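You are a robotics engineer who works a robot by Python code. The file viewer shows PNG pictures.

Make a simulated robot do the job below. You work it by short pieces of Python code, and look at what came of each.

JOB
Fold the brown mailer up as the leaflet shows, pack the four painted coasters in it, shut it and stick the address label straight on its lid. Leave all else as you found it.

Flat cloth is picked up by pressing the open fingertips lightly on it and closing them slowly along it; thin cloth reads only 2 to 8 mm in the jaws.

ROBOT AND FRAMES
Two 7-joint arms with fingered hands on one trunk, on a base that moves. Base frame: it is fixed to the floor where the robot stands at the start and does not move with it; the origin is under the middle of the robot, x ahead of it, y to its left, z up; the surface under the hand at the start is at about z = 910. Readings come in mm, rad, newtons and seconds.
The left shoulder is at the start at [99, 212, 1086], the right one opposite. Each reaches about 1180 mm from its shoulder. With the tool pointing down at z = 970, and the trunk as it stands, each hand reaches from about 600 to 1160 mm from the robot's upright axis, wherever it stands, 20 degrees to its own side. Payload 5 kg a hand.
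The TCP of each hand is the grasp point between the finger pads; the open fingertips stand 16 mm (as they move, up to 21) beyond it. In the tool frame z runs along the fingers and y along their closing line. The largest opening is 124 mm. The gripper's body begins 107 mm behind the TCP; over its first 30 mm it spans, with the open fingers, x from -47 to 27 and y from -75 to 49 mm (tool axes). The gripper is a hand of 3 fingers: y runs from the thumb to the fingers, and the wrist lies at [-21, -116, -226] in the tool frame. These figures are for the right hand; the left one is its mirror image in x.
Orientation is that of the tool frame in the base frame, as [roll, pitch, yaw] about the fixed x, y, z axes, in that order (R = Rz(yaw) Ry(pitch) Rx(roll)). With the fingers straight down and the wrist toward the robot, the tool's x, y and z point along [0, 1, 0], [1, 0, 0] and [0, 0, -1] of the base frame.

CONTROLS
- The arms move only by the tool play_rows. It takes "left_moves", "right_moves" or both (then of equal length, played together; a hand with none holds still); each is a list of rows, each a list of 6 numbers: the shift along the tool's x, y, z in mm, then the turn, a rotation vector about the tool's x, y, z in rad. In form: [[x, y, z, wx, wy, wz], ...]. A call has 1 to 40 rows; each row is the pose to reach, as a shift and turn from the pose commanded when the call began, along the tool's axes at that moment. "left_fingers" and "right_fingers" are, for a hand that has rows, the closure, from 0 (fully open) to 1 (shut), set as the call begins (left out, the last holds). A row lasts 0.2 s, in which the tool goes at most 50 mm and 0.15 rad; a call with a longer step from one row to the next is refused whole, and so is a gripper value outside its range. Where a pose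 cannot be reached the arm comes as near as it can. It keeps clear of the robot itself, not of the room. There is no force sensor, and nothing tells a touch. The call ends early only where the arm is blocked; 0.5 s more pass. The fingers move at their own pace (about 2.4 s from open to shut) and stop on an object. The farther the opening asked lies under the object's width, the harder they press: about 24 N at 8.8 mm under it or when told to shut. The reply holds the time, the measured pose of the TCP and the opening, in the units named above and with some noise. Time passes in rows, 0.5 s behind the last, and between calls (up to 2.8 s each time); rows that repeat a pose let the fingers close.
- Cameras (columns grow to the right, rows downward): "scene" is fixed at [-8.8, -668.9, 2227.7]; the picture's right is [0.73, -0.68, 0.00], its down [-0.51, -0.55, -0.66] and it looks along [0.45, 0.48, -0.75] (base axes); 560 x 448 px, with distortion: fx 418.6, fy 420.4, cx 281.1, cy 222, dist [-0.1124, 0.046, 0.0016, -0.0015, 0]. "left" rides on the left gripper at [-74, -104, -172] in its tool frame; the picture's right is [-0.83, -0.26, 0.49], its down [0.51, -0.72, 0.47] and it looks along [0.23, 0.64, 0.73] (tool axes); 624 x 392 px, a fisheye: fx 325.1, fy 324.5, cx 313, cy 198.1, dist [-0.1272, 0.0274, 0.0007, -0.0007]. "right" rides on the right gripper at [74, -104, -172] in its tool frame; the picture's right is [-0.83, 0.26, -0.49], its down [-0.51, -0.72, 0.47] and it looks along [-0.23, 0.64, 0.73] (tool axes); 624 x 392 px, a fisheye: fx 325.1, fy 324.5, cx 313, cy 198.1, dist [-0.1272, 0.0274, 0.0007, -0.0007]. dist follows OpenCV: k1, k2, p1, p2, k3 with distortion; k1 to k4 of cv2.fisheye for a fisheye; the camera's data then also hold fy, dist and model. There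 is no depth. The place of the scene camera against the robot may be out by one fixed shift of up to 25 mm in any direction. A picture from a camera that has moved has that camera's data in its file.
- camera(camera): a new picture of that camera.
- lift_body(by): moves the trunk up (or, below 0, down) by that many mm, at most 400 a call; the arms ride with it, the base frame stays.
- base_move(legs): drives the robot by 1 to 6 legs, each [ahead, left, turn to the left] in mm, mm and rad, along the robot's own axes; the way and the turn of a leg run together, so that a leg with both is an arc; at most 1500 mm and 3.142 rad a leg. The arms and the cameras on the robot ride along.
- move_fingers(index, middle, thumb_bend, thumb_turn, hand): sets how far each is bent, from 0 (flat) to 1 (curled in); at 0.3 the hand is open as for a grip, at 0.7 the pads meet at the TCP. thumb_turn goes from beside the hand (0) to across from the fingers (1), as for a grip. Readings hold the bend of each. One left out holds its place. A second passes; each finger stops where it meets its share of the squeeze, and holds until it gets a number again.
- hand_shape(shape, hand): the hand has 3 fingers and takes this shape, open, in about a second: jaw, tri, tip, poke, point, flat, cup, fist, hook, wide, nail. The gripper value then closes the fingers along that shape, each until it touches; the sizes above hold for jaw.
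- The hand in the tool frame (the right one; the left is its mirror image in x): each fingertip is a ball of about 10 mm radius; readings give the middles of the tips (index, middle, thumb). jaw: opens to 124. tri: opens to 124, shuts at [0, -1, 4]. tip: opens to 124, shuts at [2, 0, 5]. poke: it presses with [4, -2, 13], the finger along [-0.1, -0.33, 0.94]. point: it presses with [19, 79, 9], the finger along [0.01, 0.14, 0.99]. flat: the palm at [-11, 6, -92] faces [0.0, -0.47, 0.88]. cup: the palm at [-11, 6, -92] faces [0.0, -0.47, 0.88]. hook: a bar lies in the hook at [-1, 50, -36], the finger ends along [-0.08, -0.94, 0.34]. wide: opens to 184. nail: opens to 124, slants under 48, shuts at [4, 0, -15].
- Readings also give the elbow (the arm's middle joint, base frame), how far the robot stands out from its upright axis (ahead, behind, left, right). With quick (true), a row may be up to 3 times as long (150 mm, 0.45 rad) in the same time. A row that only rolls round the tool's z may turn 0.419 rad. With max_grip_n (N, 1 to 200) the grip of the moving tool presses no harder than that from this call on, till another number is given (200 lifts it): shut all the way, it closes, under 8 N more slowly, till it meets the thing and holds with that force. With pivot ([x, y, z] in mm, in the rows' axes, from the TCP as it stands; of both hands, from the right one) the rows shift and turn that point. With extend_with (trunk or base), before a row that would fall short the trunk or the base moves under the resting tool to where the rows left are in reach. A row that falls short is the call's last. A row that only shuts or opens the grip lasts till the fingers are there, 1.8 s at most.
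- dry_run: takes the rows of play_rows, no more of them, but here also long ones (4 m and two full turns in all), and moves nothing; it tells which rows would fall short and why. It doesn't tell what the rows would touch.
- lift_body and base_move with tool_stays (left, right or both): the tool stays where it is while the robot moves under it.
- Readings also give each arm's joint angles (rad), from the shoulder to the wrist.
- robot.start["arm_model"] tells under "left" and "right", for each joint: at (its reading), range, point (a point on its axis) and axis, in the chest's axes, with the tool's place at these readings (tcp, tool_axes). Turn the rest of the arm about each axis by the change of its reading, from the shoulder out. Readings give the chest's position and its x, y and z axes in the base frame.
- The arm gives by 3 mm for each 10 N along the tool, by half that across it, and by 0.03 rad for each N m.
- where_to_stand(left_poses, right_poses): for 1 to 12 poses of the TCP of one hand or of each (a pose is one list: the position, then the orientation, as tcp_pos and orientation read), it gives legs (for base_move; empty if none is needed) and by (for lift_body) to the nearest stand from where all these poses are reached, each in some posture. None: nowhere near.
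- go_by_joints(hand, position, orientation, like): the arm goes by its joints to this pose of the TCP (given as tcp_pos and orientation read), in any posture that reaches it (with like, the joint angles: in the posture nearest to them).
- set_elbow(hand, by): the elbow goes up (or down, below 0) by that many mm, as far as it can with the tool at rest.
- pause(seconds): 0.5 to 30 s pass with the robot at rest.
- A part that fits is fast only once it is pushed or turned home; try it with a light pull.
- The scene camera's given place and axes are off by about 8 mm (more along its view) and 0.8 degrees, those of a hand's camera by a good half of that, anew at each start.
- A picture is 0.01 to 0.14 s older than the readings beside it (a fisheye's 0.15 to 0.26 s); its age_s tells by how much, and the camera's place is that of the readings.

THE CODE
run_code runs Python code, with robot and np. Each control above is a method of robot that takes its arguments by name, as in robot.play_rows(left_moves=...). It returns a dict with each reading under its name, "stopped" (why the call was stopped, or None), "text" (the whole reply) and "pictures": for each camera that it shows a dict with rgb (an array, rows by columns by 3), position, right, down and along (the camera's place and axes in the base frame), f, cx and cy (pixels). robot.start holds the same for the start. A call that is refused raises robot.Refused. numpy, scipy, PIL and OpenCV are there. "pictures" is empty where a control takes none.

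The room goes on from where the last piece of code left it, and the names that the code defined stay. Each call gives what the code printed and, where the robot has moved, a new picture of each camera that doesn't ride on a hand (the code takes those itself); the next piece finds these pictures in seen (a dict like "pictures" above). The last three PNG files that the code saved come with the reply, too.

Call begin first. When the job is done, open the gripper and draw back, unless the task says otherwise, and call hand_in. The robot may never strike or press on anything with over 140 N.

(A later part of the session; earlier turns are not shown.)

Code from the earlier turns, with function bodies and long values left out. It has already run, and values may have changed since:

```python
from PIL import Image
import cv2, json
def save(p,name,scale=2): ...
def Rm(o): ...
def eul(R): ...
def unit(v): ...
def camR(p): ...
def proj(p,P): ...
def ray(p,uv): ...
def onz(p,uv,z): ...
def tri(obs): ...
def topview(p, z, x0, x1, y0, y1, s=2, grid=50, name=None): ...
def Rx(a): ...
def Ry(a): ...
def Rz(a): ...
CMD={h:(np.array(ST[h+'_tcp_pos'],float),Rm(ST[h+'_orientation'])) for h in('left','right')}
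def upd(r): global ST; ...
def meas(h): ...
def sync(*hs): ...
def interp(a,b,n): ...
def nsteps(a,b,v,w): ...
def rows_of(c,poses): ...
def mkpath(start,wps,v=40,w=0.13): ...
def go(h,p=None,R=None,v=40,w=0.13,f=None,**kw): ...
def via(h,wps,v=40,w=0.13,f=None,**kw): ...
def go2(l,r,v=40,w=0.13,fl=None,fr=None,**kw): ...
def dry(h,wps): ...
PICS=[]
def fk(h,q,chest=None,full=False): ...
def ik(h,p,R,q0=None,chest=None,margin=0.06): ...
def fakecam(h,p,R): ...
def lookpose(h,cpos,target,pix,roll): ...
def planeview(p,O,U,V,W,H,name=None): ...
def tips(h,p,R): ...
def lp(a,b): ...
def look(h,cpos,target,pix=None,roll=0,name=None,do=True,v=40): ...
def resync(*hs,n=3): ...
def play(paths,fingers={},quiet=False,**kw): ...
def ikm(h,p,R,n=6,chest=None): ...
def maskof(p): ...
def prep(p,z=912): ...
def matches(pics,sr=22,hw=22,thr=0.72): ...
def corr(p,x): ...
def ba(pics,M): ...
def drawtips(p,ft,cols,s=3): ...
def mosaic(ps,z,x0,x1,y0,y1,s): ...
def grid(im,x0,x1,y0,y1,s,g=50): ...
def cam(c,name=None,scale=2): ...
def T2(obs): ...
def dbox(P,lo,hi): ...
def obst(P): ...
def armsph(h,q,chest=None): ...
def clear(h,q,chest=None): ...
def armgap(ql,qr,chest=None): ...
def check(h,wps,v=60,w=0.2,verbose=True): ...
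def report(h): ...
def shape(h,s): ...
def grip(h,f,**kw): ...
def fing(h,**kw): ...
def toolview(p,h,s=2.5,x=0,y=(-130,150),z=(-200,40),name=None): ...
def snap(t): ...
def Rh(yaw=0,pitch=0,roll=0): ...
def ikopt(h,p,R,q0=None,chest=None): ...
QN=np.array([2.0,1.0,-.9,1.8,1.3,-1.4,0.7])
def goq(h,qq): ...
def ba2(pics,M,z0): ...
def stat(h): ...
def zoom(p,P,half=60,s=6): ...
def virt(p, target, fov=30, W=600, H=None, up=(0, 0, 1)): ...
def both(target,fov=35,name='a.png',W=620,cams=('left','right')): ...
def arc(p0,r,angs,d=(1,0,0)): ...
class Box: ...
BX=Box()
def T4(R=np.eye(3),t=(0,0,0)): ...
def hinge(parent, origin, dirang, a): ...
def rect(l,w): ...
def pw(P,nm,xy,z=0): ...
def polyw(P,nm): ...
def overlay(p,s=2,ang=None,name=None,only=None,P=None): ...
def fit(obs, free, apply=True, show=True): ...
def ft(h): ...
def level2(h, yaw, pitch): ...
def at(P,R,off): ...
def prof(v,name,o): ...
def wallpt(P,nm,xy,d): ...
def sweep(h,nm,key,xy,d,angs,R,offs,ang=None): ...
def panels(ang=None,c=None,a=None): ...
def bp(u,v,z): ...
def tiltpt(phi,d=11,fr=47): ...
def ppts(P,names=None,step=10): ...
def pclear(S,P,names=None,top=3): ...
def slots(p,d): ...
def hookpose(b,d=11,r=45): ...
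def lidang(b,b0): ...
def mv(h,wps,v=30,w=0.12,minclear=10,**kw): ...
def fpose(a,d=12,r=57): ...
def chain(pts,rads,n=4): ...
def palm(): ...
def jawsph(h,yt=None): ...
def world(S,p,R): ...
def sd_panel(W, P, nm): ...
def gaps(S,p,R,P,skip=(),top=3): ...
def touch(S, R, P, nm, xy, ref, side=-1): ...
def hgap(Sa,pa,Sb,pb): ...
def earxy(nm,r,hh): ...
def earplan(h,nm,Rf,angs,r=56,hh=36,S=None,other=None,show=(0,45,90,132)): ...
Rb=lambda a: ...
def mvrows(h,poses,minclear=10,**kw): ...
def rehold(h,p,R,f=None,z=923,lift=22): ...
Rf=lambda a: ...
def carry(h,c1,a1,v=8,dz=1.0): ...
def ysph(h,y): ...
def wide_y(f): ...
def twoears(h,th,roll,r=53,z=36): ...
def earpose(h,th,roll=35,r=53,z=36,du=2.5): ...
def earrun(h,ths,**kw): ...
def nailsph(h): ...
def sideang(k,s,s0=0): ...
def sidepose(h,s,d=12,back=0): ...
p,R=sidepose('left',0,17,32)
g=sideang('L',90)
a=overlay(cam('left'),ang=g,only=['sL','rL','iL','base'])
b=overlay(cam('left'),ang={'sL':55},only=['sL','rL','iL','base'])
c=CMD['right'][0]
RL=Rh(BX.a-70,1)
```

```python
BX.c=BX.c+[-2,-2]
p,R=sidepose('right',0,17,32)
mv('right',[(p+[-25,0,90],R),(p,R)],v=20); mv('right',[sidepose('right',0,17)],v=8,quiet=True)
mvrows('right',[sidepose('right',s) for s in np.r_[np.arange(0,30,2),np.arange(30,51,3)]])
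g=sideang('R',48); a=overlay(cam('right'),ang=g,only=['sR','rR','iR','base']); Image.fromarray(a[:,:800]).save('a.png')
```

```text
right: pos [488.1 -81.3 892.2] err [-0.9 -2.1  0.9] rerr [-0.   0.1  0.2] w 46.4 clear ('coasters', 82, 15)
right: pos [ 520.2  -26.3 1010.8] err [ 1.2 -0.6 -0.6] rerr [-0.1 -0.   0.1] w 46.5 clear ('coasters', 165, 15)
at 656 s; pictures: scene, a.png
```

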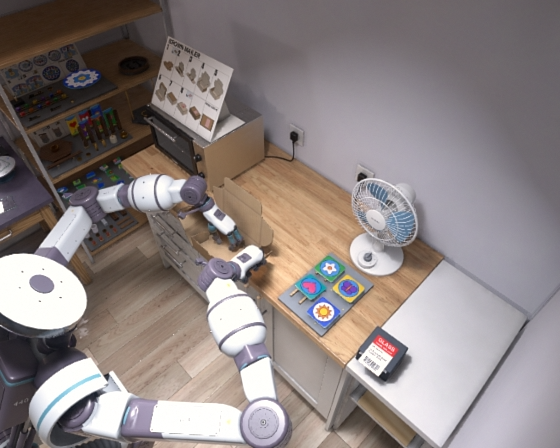

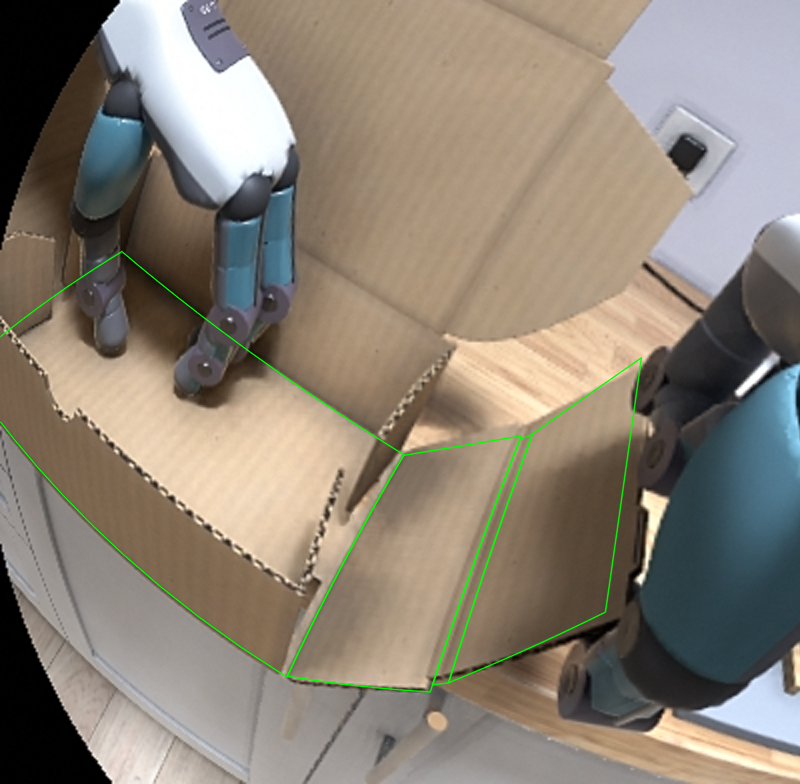

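```python
mvrows('right',[sidepose('right',s) for s in list(np.arange(50,92.6,2.5))+[92.5,92.5]])
g=sideang('R',90); a=overlay(cam('left'),ang=g,only=['sR','rR','iR'])
mvrows('right',[sidepose('right',s) for s in np.arange(86,33,-4)],quiet=True); upd(robot.pause(seconds=1))
mv('right',[(CMD['right'][0]+[-45,-10,0],None),(CMD['right'][0]+[-55,0,100],None)],v=20,quiet=True)
b=overlay(cam('right'),ang={'sR':58,'rR':3,'iR':3})
Image.fromarray(np.hstack([a[:,450:1050],b[:,:800]])).save('a.png')
```

```text
right: pos [ 516.9   65.8 1033.1] err [ 2.1 -3.5 -0.3] rerr [0.1 0.1 0.2] w 46.2 clear ('counter', 197, 15)
at 667 s; pictures: scene, a.png
```

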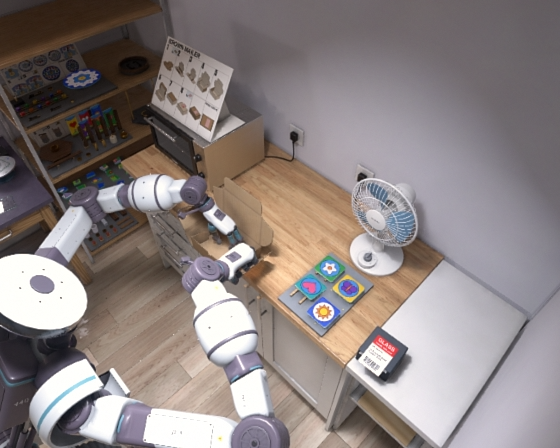

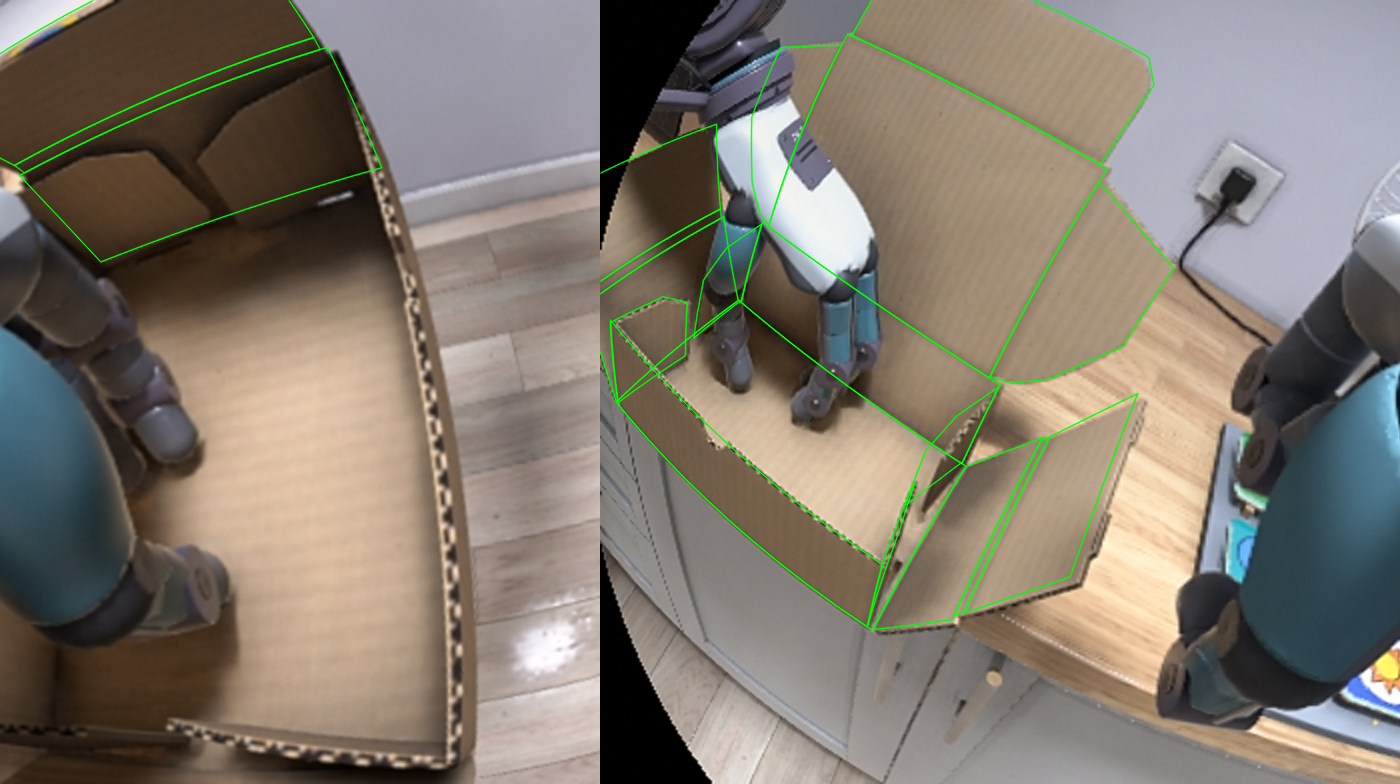

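```python
BX.ang.update(sR=57,rR=1,iR=1); BX.c=np.array([529.,168.5]); BX.a=2.2
c=CMD['left'][0]; go('left',c+[0,0,20],v=5,quiet=True); mv('left',[(c+[-10,0,150],None),((470,330,1130),Rh(-35,10))],v=20,quiet=True)
shape('right','jaw'); grip('right',0.05)
Rw=Rh(BX.a+84,0)
SRo=jawsph('right'); P=panels(); pw0=touch(SRo,Rw,P,'front',(28,0),(0,0,4)); W=world(SRo,pw0,Rw); g=sd_panel(W,P,'front'); print(pw0,g[:13].min(),g[13:26].min(),g[26:39].min())
mv('right',[(pw0+[-30,0,80],Rw),(pw0+[-15,0,0],Rw)],v=20,quiet=True)
mv('right',[(pw0+[64,0,0],Rz(-1)@Rw)],v=5); BX.c=BX.c+[64,0]; BX.a=1.2
mv('right',[(pw0+[40,0,0],None),((440,60,1060),Rh(45,5))],v=15,quiet=True)
overlay(cam('left'),name='a.png'); overlay(cam('right'),name='b.png');
```

```text
right jaw [0.31, 0.33, 0.3, 0.98] [[8.8, 70.1, 4.4], [-15.0, 67.4, 6.5], [0.0, -71.0, 2.6]] 116.4 
right grip 0.05 [0.33, 0.32, 0.33, 0.97] [[9.0, 66.8, 4.9], [-16.4, 69.2, 5.0], [0.4, -69.4, 3.5]] 115.4
[418.799 164.267 942.735] 24.968432849809616 8.881784197001252e-15 27.32678597957829
right: pos [484.7 162.1 940.9] err [ 1.9 -2.2 -1.8] rerr [-0.   0.1  0.2] w 115.4 clear ('counter', 115, 15)
at 685 s; pictures: scene, a.png, b.png
```

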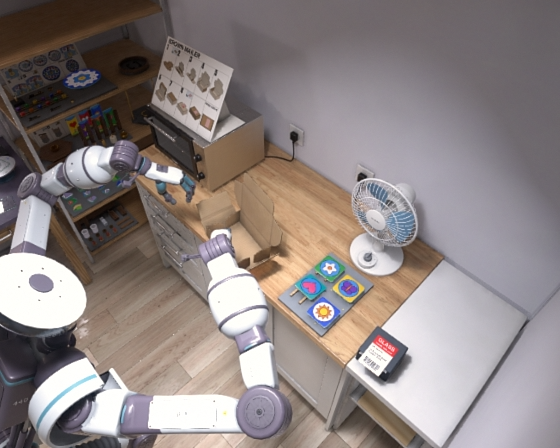

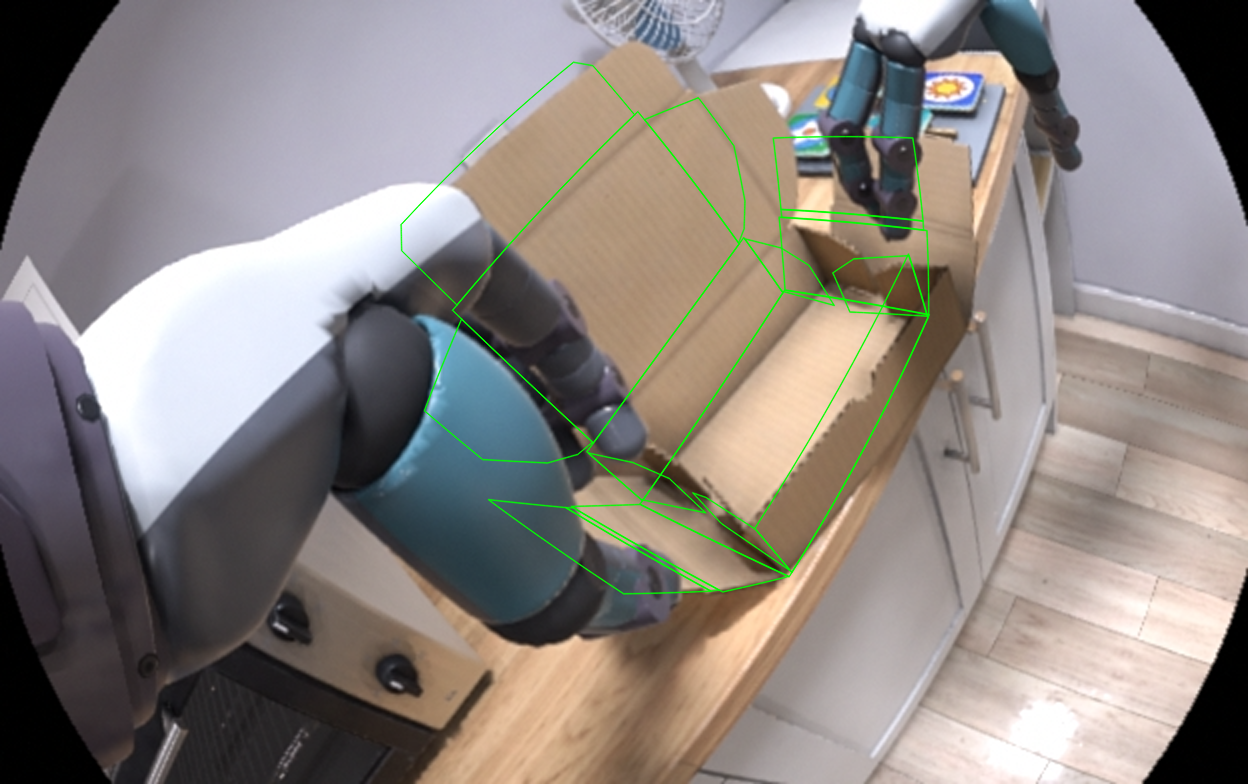

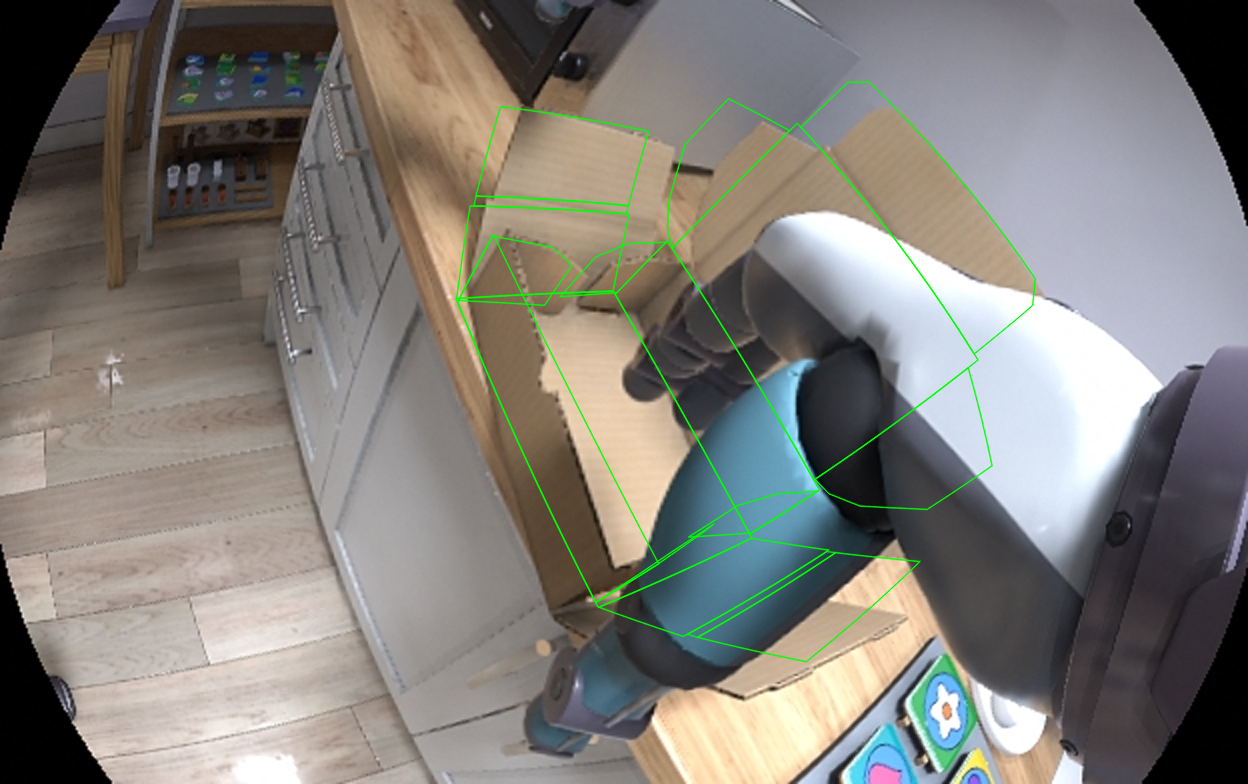

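```python
pl,pr=PICS[-2:]
BX.a=-9; BX.c=np.array([578.,160])
obs=[(pl,'front',(67.5,-112),(752,524)),(pl,'front',(67.5,112),(947,267)),(pl,'back',(67.5,-112),(795,226)),(pl,'back',(67.5,112),(645,446)),(pl,'base',(-74,115),(790,574)),(pl,'dustR',(60,117),(757,80)),(pl,'iR',(65.5,-68.5),(969,146)),
(pr,'front',(67.5,112),(614,566)),(pr,'front',(67.5,-112),(506,232)),(pr,'iL',(65.5,68.5),(520,110)),(pr,'iL',(65.5,-68.5),(675,147)),(pr,'base',(-74,-115),(551,610)),(pr,'dustL',(60,-117),(762,123))]
d=fit(obs,['x','y','a','front','back','sL','sR'])
Pt=panels(c=(594,165),a=1.2); Rw=Rh(1.2+96.4,0)
pw1=touch(SRo,Rw,Pt,'front',(28,0),(0,0,4)); g=sd_panel(world(SRo,pw1,Rw),Pt,'front'); print(pw1,g[:13].min(),g[13:26].min(),g[26:39].min())
pw0=pw1+[-55,0,0]; print(gaps(SRo,pw0,Rw,panels()))
```

```text
{'x': 575.0, 'y': 158.9, 'a': -8.4, 'front': 94.9, 'back': 82.0, 'sL': 59.4, 'sR': 55.6} res [ -4.1   0.1  -2.5  -2.1  -2.3  -1.4 -19.  -10.7  -2.3   1.2  -1.1  -1.1   0.1  -0.8  -1.8   4.2  -1.5   1.   -0.5  -0.5  -0.    2.3  -3.5   4.3  -4.3  -0.8]
[502.311 163.079 944.637] 24.521510731053468 3.730349362740526e-14 0.6632910967517986
[(24, 'front', 38), (34, 'base', 38), (36, 'eFR', 38)]
at 685 s; pictures: none, as the robot has not moved
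```

```python
mv('right',[(pw0+[-10,0,80],Rw),(pw0,Rw)],v=20,quiet=True)
mv('right',[(pw1,Rw)],v=4); BX.c=np.array([594.,163]); BX.a=1.2
mv('right',[(pw1+[-25,0,0],None),((450,70,1080),Rh(40,5))],v=15,quiet=True)
overlay(cam('left'),name='a.png'); overlay(cam('right'),name='b.png');
```

```text
right: pos [503.3 160.8 944.6] err [ 1.  -2.3 -0. ] rerr [ 0.   0.2 -0. ] w 115.4 clear ('counter', 117, 15)
at 696 s; pictures: scene, a.png, b.png
```

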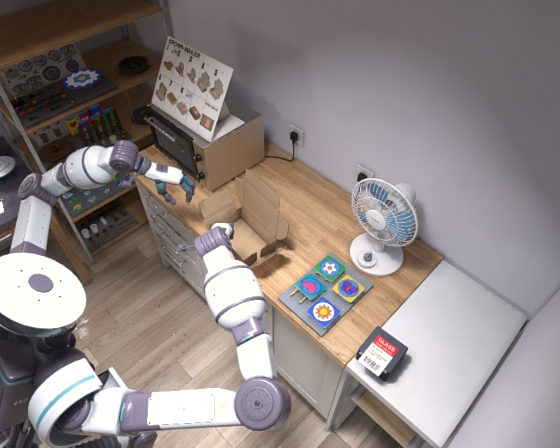

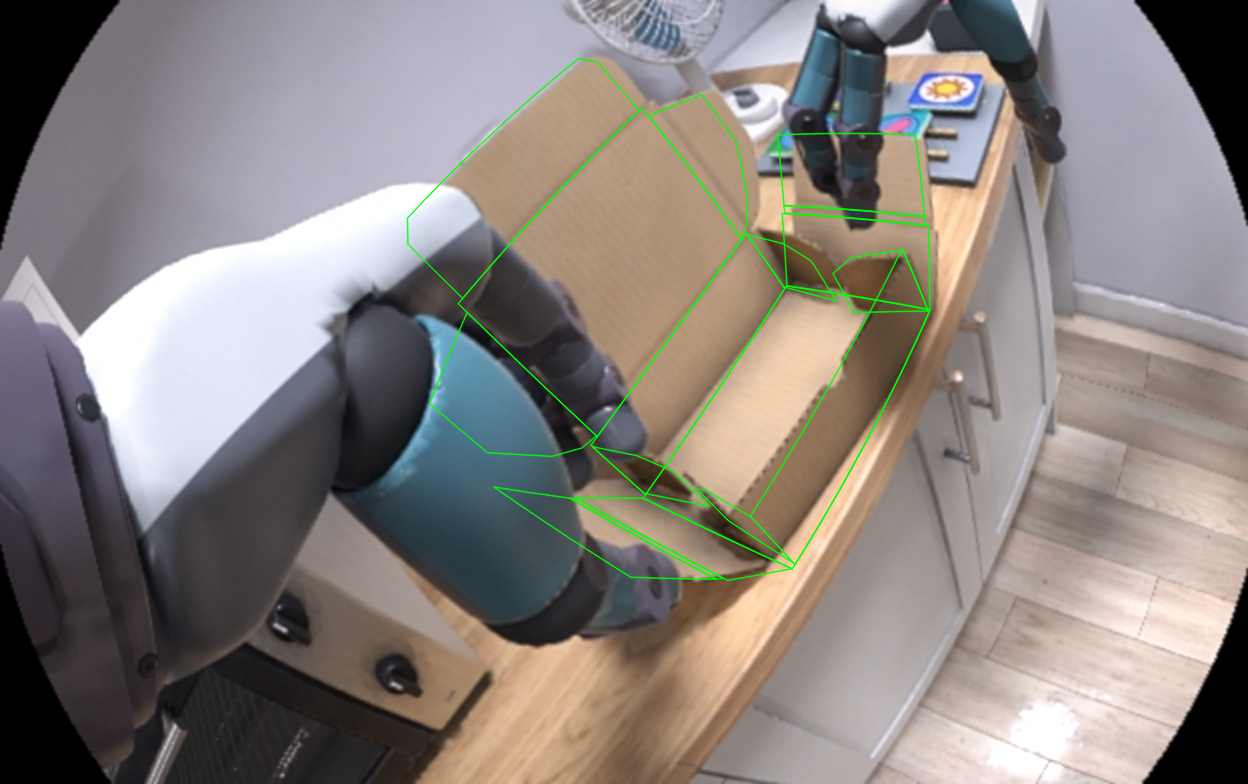

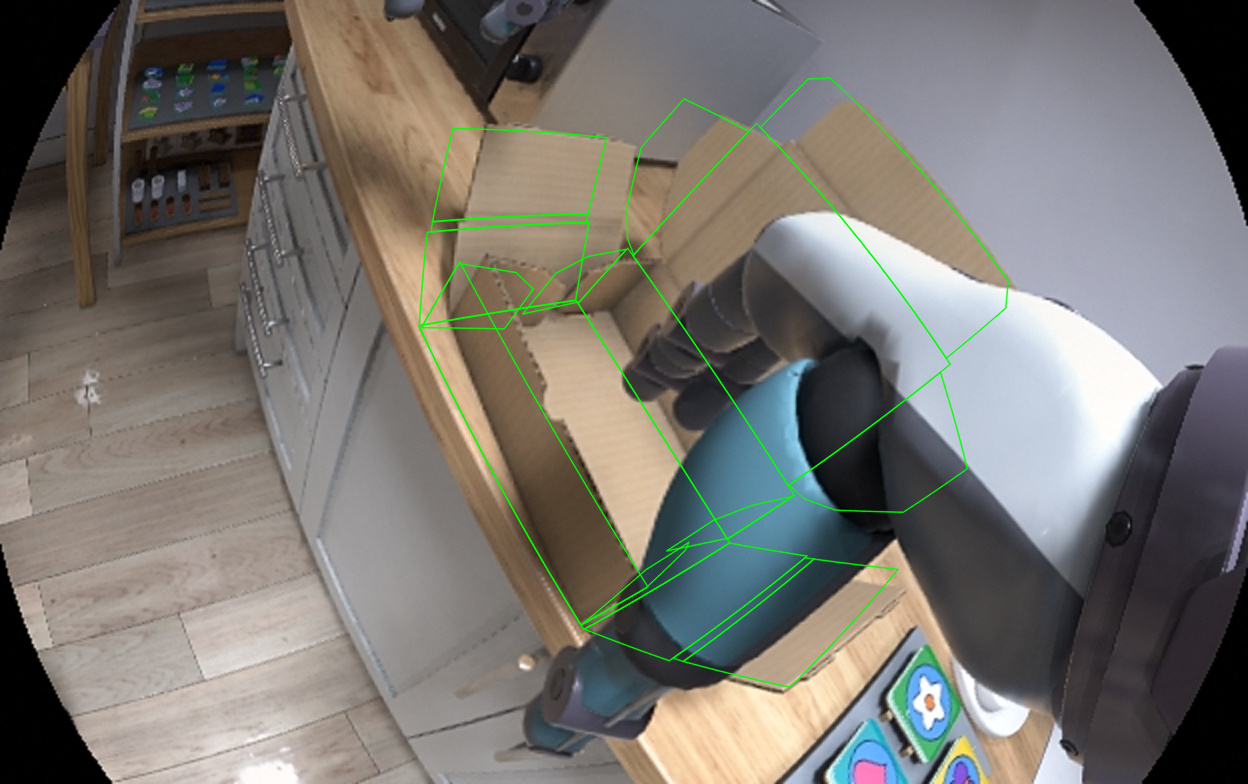

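```python
pl,pr=PICS[-2:]
obs=[(pl,'front',(67.5,112),(905,251)),(pl,'back',(67.5,-112),(757,231)),(pl,'base',(-74,115),(768,562)),(pl,'dustR',(60,117),(712,95)),(pl,'front',(67.5,-9),(826,388)),
(pr,'front',(67.5,-112),(484,258)),(pr,'iL',(65.5,68.5),(486,125)),(pr,'iL',(65.5,-68.5),(637,145)),(pr,'dustL',(60,-117),(722,120)),(pr,'lid',(144.5,104),(792,141)),(pr,'front',(67.5,-9),(546,393)),(pr,'front',(67.5,9),(563,420)),(pr,'iR',(65.5,-68.5),(782,692)),(pr,'back',(67.5,112),(662,259))]
d=fit(obs,['x','y','a','front','back','lid','sL','sR'])
def rollang(k,s,phi):
    rho=phi-s; i=min(0.47*rho,28) if rho<118 else rho-90; return {'s'+k:s,'r'+k:rho-i,'i'+k:i}
def rollpose(h,s,phi,bias=0):
    k='L' if h=='left' else 'R'; sg=1 if h=='left' else -1; P=panels(rollang(k,s,phi)); du=-3.5
    yaw=BX.a-sg*90
    if phi<=150:
        R=Rh(yaw,48); y=38; S=ysph(h,y); ref=(S[12,:3]+S[25,:3])/2
        p=touch(S[:26],R,P,'i'+k,(45,0),ref)
    else:
        rr=np.interp(phi,[150,215,240,270],[45,45,37,27]); zt=np.interp(phi,[150,215,270],[48,48,41])
        A=pw(P,'s'+k,(zt,0),-12+bias); Bp=pw(P,'i'+k,(rr,0),-12)
        d=Bp-A; y=np.linalg.norm(d)/2-0.75; R=Rh(yaw,np.degrees(np.arcsin(d[2]/np.linalg.norm(d)))); S=ysph(h,y)
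        p=A-R@S[38,:3]+Rz(BX.a)@np.array([du,0,0])
    return p,R,(71.5-y)/62.5,S,P
holdL=(bp(8,38,929),Rh(BX.a-70,1)); SL=ysph('left',26); print('hold',gaps(SL,*holdL,panels(),skip=('base',)))
for s,phi in [(56,58),(70,85),(90,112),(90,130),(90,150),(90,151),(90,180),(90,200),(90,220),(90,240),(90,255),(90,270)]:
    p,R,f,S,P=rollpose('right',s,phi); q,e=ikopt('right',p,R,q0=QN)
    print(s,phi,p.round(),'pitch',round(np.degrees(np.arccos(-R[2,2]))*np.sign(R[2,1])),'f',round(f,2),round(e),clear('right',q),gaps(S,p,R,P,top=4),hgap(S,(p,R),SL,holdL),gaps(SL,*holdL,P,skip=('base',),top=1))
```

```text
{'x': 604.1, 'y': 157.4, 'a': -4.4, 'front': 92.8, 'back': 79.2, 'lid': 1.7, 'sL': 57.9, 'sR': 55.9} res [-0.3 -0.6 -2.6 -3.9 -0.6 -2.3 -1.3 -4.1 -1.9 -6.7 -0.2  0.1 -0.3  1.6 -0.4  2.  -0.2 -0.7 -1.   1.9 -0.4 -0.7 -2.4 -0.7 -1.7 -0.  -2.5  0.7]
hold [(17, 'eFL', 32), (19, 'eBL', 31), (31, 'back', 21)]
56 58 [584. -65. 977.] pitch 48 f 0.54 0 ('coasters', -4, 9) [(0, 'iR', 21), (36, 'rR', 12), (43, 'sR', 12), (82, 'dustR', 21)] 168 [(17, 'eFL', 32)]
70 85 [ 587.  -26. 1000.] pitch 48 f 0.54 0 ('coasters', 4, 9) [(0, 'iR', 12), (35, 'rR', 12), (42, 'sR', 12), (63, 'eBR', 25)] 128 [(17, 'eFL', 32)]
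90 112 [ 590.   21. 1006.] pitch 48 f 0.54 0 ('coasters', 3, 9) [(0, 'iR', 12), (35, 'rR', 12), (35, 'sR', 38), (46, 'eBR', 25)] 80 [(17, 'eFL', 32)]
90 130 [ 592.   36. 1002.] pitch 48 f 0.54 0 ('coasters', -1, 9) [(0, 'iR', 12), (19, 'sR', 38), (20, 'rR', 38), (34, 'eFR', 38)] 65 [(17, 'eFL', 32)]
90 150 [593.  51. 992.] pitch 48 f 0.54 0 ('coasters', -8, 9) [(0, 'iR', 12), (5, 'sR', 38), (12, 'rR', 38), (19, 'eFR', 38)] 51 [(17, 'eFL', 32)]
90 151 [593.  54. 990.] pitch 49 f 0.55 0 ('coasters', -14, 9) [(-2, 'iR', 12), (0, 'sR', 38), (11, 'rR', 38), (14, 'eFR', 38)] 49 [(17, 'eFL', 32)]
90 180 [593.  62. 979.] pitch 29 f 0.58 0 ('coasters', 50, 9) [(-2, 'iR', 12), (0, 'sR', 38), (9, 'rR', 36), (14, 'eFR', 38)] 35 [(17, 'eFL', 32)]
90 200 [593.  63. 969.] pitch 14 f 0.62 0 ('coasters', 89, 8) [(-2, 'iR', 12), (0, 'sR', 38), (6, 'rR', 35), (14, 'eFR', 38)] 22 [(17, 'eFL', 32)]
90 220 [593.  61. 961.] pitch 1 f 0.67 0 ('coasters', 118, 8) [(-2, 'iR', 12), (0, 'sR', 38), (3, 'rR', 35), (14, 'eFR', 38)] 17 [(17, 'eFL', 32)]
90 240 [593.  55. 956.] pitch -4 f 0.77 0 ('coasters', 128, 8) [(-2, 'iR', 12), (0, 'sR', 38), (3, 'rR', 34), (6, 'eBR', 25)] 18 [(17, 'eFL', 32)]
90 255 [592.  51. 954.] pitch -5 f 0.84 0 ('coasters', 129, 8) [(-3, 'eBR', 25), (-1, 'iR', 12), (0, 'sR', 38), (2, 'eFR', 12)] 21 [(17, 'eFL', 32)]
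90 270 [592.  47. 954.] pitch -1 f 0.91 0 ('coasters', 120, 8) [(-11, 'eBR', 25), (-6, 'eFR', 12), (0, 'iR', 12), (0, 'sR', 38)] 32 [(17, 'eFL', 32)]
at 696 s; pictures: none, as the robot has not moved
```

```python
def rollpose(h,s,phi,bias=0):
    k='L' if h=='left' else 'R'; sg=1 if h=='left' else -1; P=panels(rollang(k,s,phi)); du=-3.5
    yaw=BX.a-sg*90
    if phi<=170:
        R=Rh(yaw,35); y=36; S=ysph(h,y); ref=(S[12,:3]+S[25,:3])/2
        p=touch(S[:26],R,P,'i'+k,(np.interp(phi,[58,100,170],[36,45,45]),0),ref)
    else:
        rr=np.interp(phi,[150,215,240,270],[45,45,37,27]); zt=np.interp(phi,[150,215,270],[48,48,41])
        A=pw(P,'s'+k,(zt,0),-12+bias); Bp=pw(P,'i'+k,(rr,0),-12)
        d=Bp-A; y=np.linalg.norm(d)/2-0.75; R=Rh(yaw,np.degrees(np.arcsin(d[2]/np.linalg.norm(d)))); S=ysph(h,y)
        p=A-R@S[38,:3]+Rz(BX.a)@np.array([du,0,0])
    return p,R,(71.5-y)/62.5,S,P
def ph1(s0,phi0): return [(s,s+(phi0-s0)+(22-(phi0-s0))*min(1,(s-s0)/28)) for s in np.arange(s0,90,2.5)]+[(90,ph) for ph in np.arange(112,171,4)]
for s,phi in [(56,58),(70,85),(90,112),(90,150),(90,170),(90,171)]:
    p,R,f,S,P=rollpose('right',s,phi); q,e=ikopt('right',p,R,q0=QN); print(s,phi,p.round(),round(f,2),round(e),clear('right',q),gaps(S,p,R,P,top=3))
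RL=Rh(BX.a-70,1)
mv('left',[(bp(0,42,1100),RL),(bp(8,42,1000),RL),(bp(8,42,938),RL)],v=18,quiet=True); go('left',bp(8,42,919.5),v=3,quiet=True); print(stat('left'))
p,R,f,S,P=rollpose('right',56,58); vd=Rz(BX.a)@np.array([0,1.,0])
mv('right',[((470,-60,1100),Rh(60,15)),(p-vd*30+[0,0,70],R),(p-vd*14,R)],v=20,f=f)
overlay(cam('right'),name='b.png',only=['sR','rR','iR','base']);
```

```text
56 58 [583. -72. 973.] 0.57 0 ('coasters', 33, 9) [(0, 'iR', 19), (32, 'rR', 12), (38, 'sR', 12)]
70 85 [ 587.  -30. 1005.] 0.57 0 ('coasters', 53, 9) [(0, 'iR', 21), (32, 'rR', 12), (39, 'sR', 12)]
90 112 [ 590.   18. 1015.] 0.57 0 ('coasters', 58, 8) [(0, 'iR', 12), (35, 'rR', 12), (42, 'sR', 12)]
90 150 [ 592.   47. 1000.] 0.57 0 ('coasters', 45, 9) [(0, 'iR', 12), (13, 'rR', 38), (13, 'sR', 38)]
90 170 [593.  58. 986.] 0.57 0 ('coasters', 32, 9) [(0, 'iR', 12), (2, 'sR', 38), (9, 'rR', 37)]
90 171 [593.  60. 982.] 0.57 0 ('coasters', 29, 9) [(-2, 'iR', 12), (0, 'sR', 38), (10, 'rR', 37)]
cmd [615.3 198.7 919.5] err [-1.2 -0.3  9.5] tips [[613.2, 170.5, 924.5], [635.8, 176.6, 925.2], [607.7, 225.5, 925.9]] ft [[-8.4, 26.6, 4.8], [15.0, 26.8, 4.1], [1.2, -27.8, 2.8]] rerr [ 0.4 -0.   0.1]
right: pos [582.8 -88.  975. ] err [ 0.4 -2.4  2.1] rerr [-0.1 -0.1 -0.1] w 54.2 clear ('holder', 62, 9)
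at 707 s; pictures: scene, b.png
```

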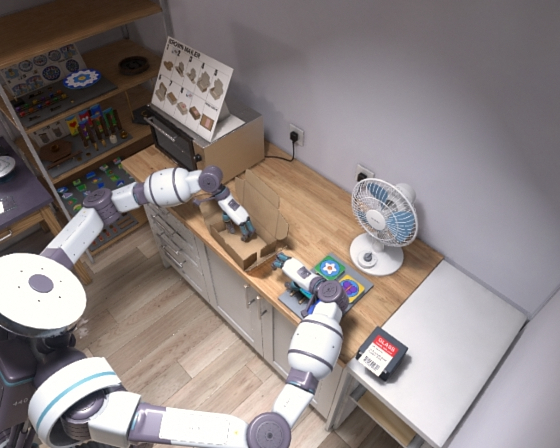

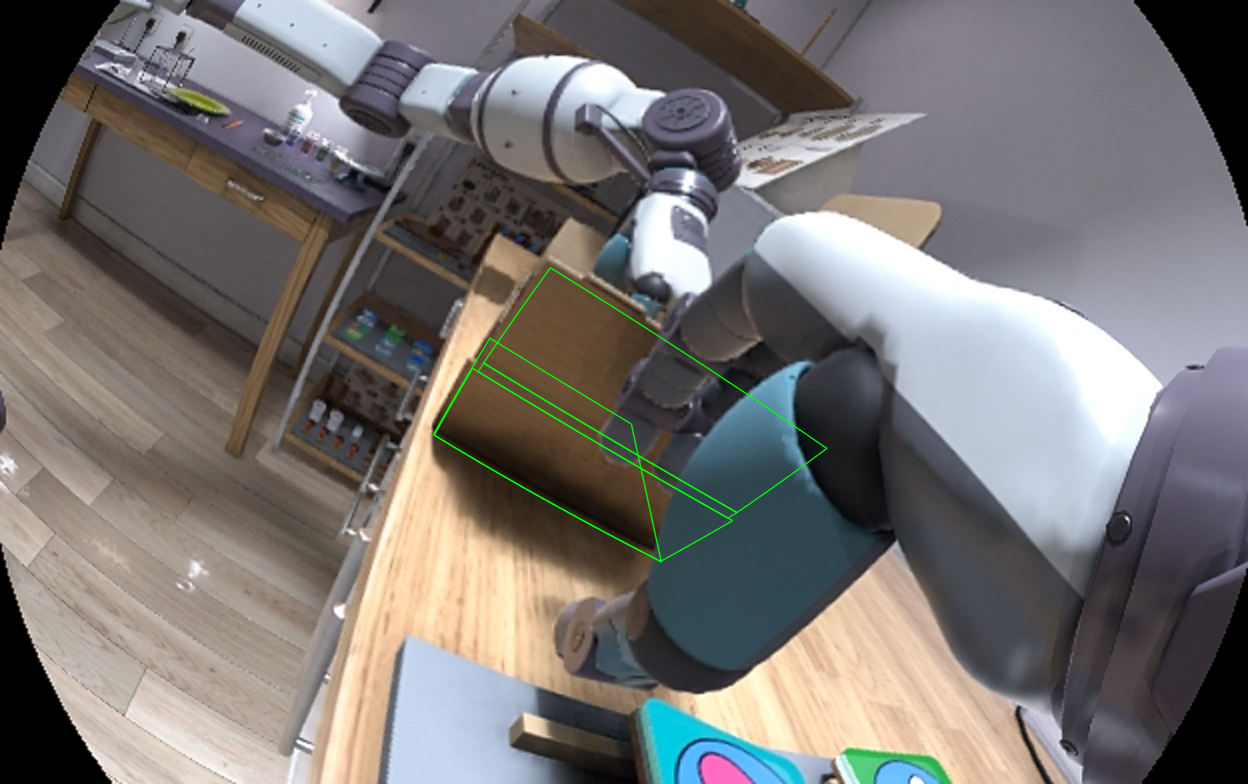

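```python
path=[rollpose('right',s,ph)[:2] for s,ph in ph1(56,58)]
mv('right',[path[0]],v=5,quiet=True); mvrows('right',path); print(stat('left'))
g=rollang('R',90,168); a=overlay(cam('right'),only=['sR','rR','iR','base'],ang=g); b=overlay(cam('left'),only=['sR','rR','iR','base'],ang=g)
Image.fromarray(np.hstack([a[:,200:900],b[:,400:1100]])).save('a.png')
```

```text
right: pos [593.3  54.7 988.1] err [ 0.1 -2.7  0.9] rerr [ 0.  -0.2 -0.2] w 53.3 clear ('coasters', 71, 9)
cmd [615.3 198.7 919.5] err [-1.1 -1.1  9.7] tips [[613.3, 169.7, 924.6], [635.9, 175.8, 925.4], [606.8, 224.5, 924.7]] ft [[-8.4, 26.6, 4.8], [15.0, 26.8, 4.1], [0.1, -27.9, 4.3]] rerr [ 0.6 -0.2 -0. ]
at 714 s; pictures: scene, a.png
```

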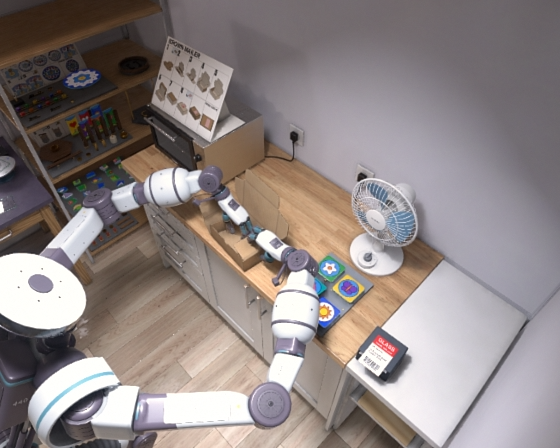

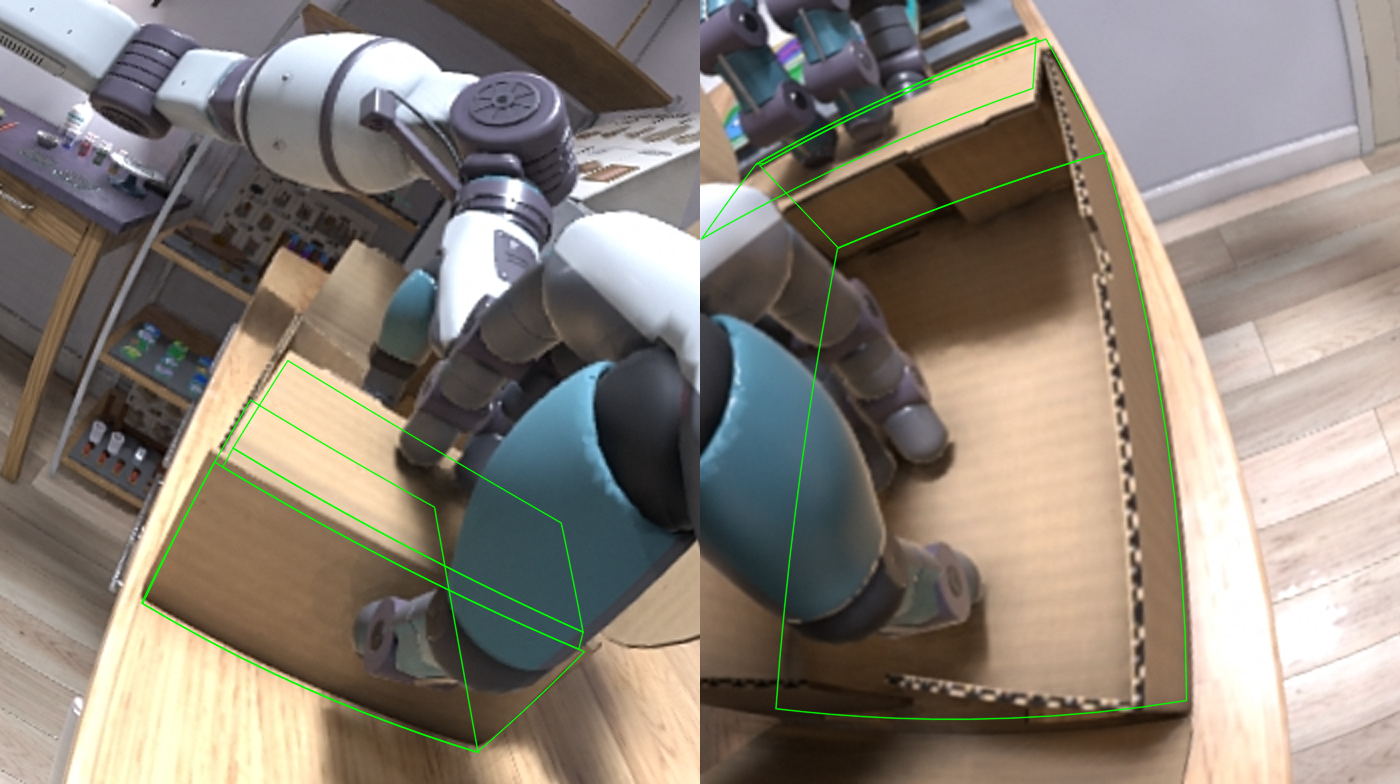

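```python
import inspect
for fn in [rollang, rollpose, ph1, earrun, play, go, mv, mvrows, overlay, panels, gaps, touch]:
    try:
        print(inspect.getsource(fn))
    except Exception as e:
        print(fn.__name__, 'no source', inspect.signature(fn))
print(BX.c,BX.a,BX.ang)
stat()
```

```text
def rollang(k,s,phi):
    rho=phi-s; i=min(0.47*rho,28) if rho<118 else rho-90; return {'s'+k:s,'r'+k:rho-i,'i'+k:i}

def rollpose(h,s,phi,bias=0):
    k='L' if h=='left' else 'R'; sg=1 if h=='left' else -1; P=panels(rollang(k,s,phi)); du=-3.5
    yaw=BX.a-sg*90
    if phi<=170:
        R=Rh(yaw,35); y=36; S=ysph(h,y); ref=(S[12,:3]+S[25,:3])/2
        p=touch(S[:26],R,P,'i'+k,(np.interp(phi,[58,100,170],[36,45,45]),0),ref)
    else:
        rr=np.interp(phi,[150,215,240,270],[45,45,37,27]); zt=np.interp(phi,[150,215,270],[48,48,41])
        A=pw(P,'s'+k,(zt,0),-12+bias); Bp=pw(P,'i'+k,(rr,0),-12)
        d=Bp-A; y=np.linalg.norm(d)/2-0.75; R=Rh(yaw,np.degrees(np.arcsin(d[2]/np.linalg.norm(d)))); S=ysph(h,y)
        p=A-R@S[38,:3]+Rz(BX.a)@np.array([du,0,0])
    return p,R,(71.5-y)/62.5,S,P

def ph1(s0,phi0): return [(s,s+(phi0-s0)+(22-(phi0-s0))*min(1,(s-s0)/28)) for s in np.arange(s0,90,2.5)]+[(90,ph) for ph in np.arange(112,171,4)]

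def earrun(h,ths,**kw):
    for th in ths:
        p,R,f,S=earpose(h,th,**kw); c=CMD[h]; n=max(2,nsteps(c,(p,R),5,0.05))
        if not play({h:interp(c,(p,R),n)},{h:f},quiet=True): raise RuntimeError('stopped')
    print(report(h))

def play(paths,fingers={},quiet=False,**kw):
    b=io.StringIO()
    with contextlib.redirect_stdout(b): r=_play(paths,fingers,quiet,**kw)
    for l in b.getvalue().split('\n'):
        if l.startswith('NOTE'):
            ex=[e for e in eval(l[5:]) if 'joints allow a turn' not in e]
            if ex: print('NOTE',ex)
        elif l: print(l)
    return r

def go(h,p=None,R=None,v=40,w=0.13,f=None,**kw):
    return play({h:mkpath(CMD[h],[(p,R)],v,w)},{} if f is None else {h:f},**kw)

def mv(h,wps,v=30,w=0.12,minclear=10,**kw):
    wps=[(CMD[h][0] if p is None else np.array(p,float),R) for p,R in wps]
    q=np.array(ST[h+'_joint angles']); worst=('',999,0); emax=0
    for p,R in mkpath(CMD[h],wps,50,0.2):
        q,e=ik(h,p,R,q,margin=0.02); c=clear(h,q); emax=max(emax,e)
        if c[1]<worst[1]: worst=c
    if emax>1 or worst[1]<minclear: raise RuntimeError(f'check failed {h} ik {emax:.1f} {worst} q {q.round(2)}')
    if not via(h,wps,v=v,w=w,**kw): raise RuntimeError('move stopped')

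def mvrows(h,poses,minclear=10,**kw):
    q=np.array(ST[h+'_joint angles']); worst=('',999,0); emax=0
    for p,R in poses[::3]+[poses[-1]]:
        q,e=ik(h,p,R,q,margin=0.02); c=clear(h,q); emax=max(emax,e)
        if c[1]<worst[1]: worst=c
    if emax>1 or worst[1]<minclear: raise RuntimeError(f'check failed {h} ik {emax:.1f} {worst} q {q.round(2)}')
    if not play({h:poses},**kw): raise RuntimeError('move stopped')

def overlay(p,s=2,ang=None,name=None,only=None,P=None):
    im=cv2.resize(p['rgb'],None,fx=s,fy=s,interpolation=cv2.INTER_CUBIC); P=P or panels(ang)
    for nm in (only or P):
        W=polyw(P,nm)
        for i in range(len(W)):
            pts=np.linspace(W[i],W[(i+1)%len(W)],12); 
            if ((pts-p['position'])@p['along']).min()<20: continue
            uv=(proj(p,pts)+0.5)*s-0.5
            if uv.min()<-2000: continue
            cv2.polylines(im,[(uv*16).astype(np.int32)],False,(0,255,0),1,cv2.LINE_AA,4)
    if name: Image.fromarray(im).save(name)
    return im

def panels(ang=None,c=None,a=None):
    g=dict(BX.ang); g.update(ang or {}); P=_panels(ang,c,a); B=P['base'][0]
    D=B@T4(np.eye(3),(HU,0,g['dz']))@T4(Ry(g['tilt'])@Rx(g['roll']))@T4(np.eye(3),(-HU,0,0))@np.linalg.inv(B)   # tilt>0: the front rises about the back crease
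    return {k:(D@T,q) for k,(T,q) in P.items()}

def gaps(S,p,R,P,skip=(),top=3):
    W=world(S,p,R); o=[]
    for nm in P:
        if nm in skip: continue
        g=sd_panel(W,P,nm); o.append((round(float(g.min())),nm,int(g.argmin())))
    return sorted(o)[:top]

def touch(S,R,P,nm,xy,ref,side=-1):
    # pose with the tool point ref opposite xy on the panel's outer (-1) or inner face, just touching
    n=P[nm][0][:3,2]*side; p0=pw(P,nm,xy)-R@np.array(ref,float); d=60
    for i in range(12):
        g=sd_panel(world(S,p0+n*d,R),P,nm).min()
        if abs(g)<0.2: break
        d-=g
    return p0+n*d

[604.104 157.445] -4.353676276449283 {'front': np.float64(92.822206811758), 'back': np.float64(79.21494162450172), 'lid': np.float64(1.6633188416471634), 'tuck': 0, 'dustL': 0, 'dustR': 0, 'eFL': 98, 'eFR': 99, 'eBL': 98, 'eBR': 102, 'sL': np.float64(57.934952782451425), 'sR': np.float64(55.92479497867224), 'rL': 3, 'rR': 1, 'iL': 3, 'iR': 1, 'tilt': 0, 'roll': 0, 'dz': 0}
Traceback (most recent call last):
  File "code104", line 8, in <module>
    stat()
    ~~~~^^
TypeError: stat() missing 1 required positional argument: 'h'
at 714 s; pictures: none, as the robot has not moved
```

```python
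print(report('right')); print(report('left'))
pr=cam('right'); pl=cam('left'); ps=cam('scene')
an=rollang('R',90,170)
overlay(pr,ang=an,name='r.png'); overlay(pl,ang=an,name='l.png'); Image.fromarray(cv2.resize(ps['rgb'],None,fx=2,fy=2,interpolation=cv2.INTER_CUBIC)).save('s.png')
```

```text
right: pos [593.3  54.7 988.1] err [ 0.1 -2.7  0.9] rerr [ 0.  -0.2 -0.2] w 53.3 clear ('coasters', 71, 9)
left: pos [614.2 197.6 929.2] err [-1.1 -1.1  9.7] rerr [ 0.6 -0.2 -0. ] w 33.9 clear ('oven', 98, 9)
at 714 s; pictures: r.png, l.png, s.png
```

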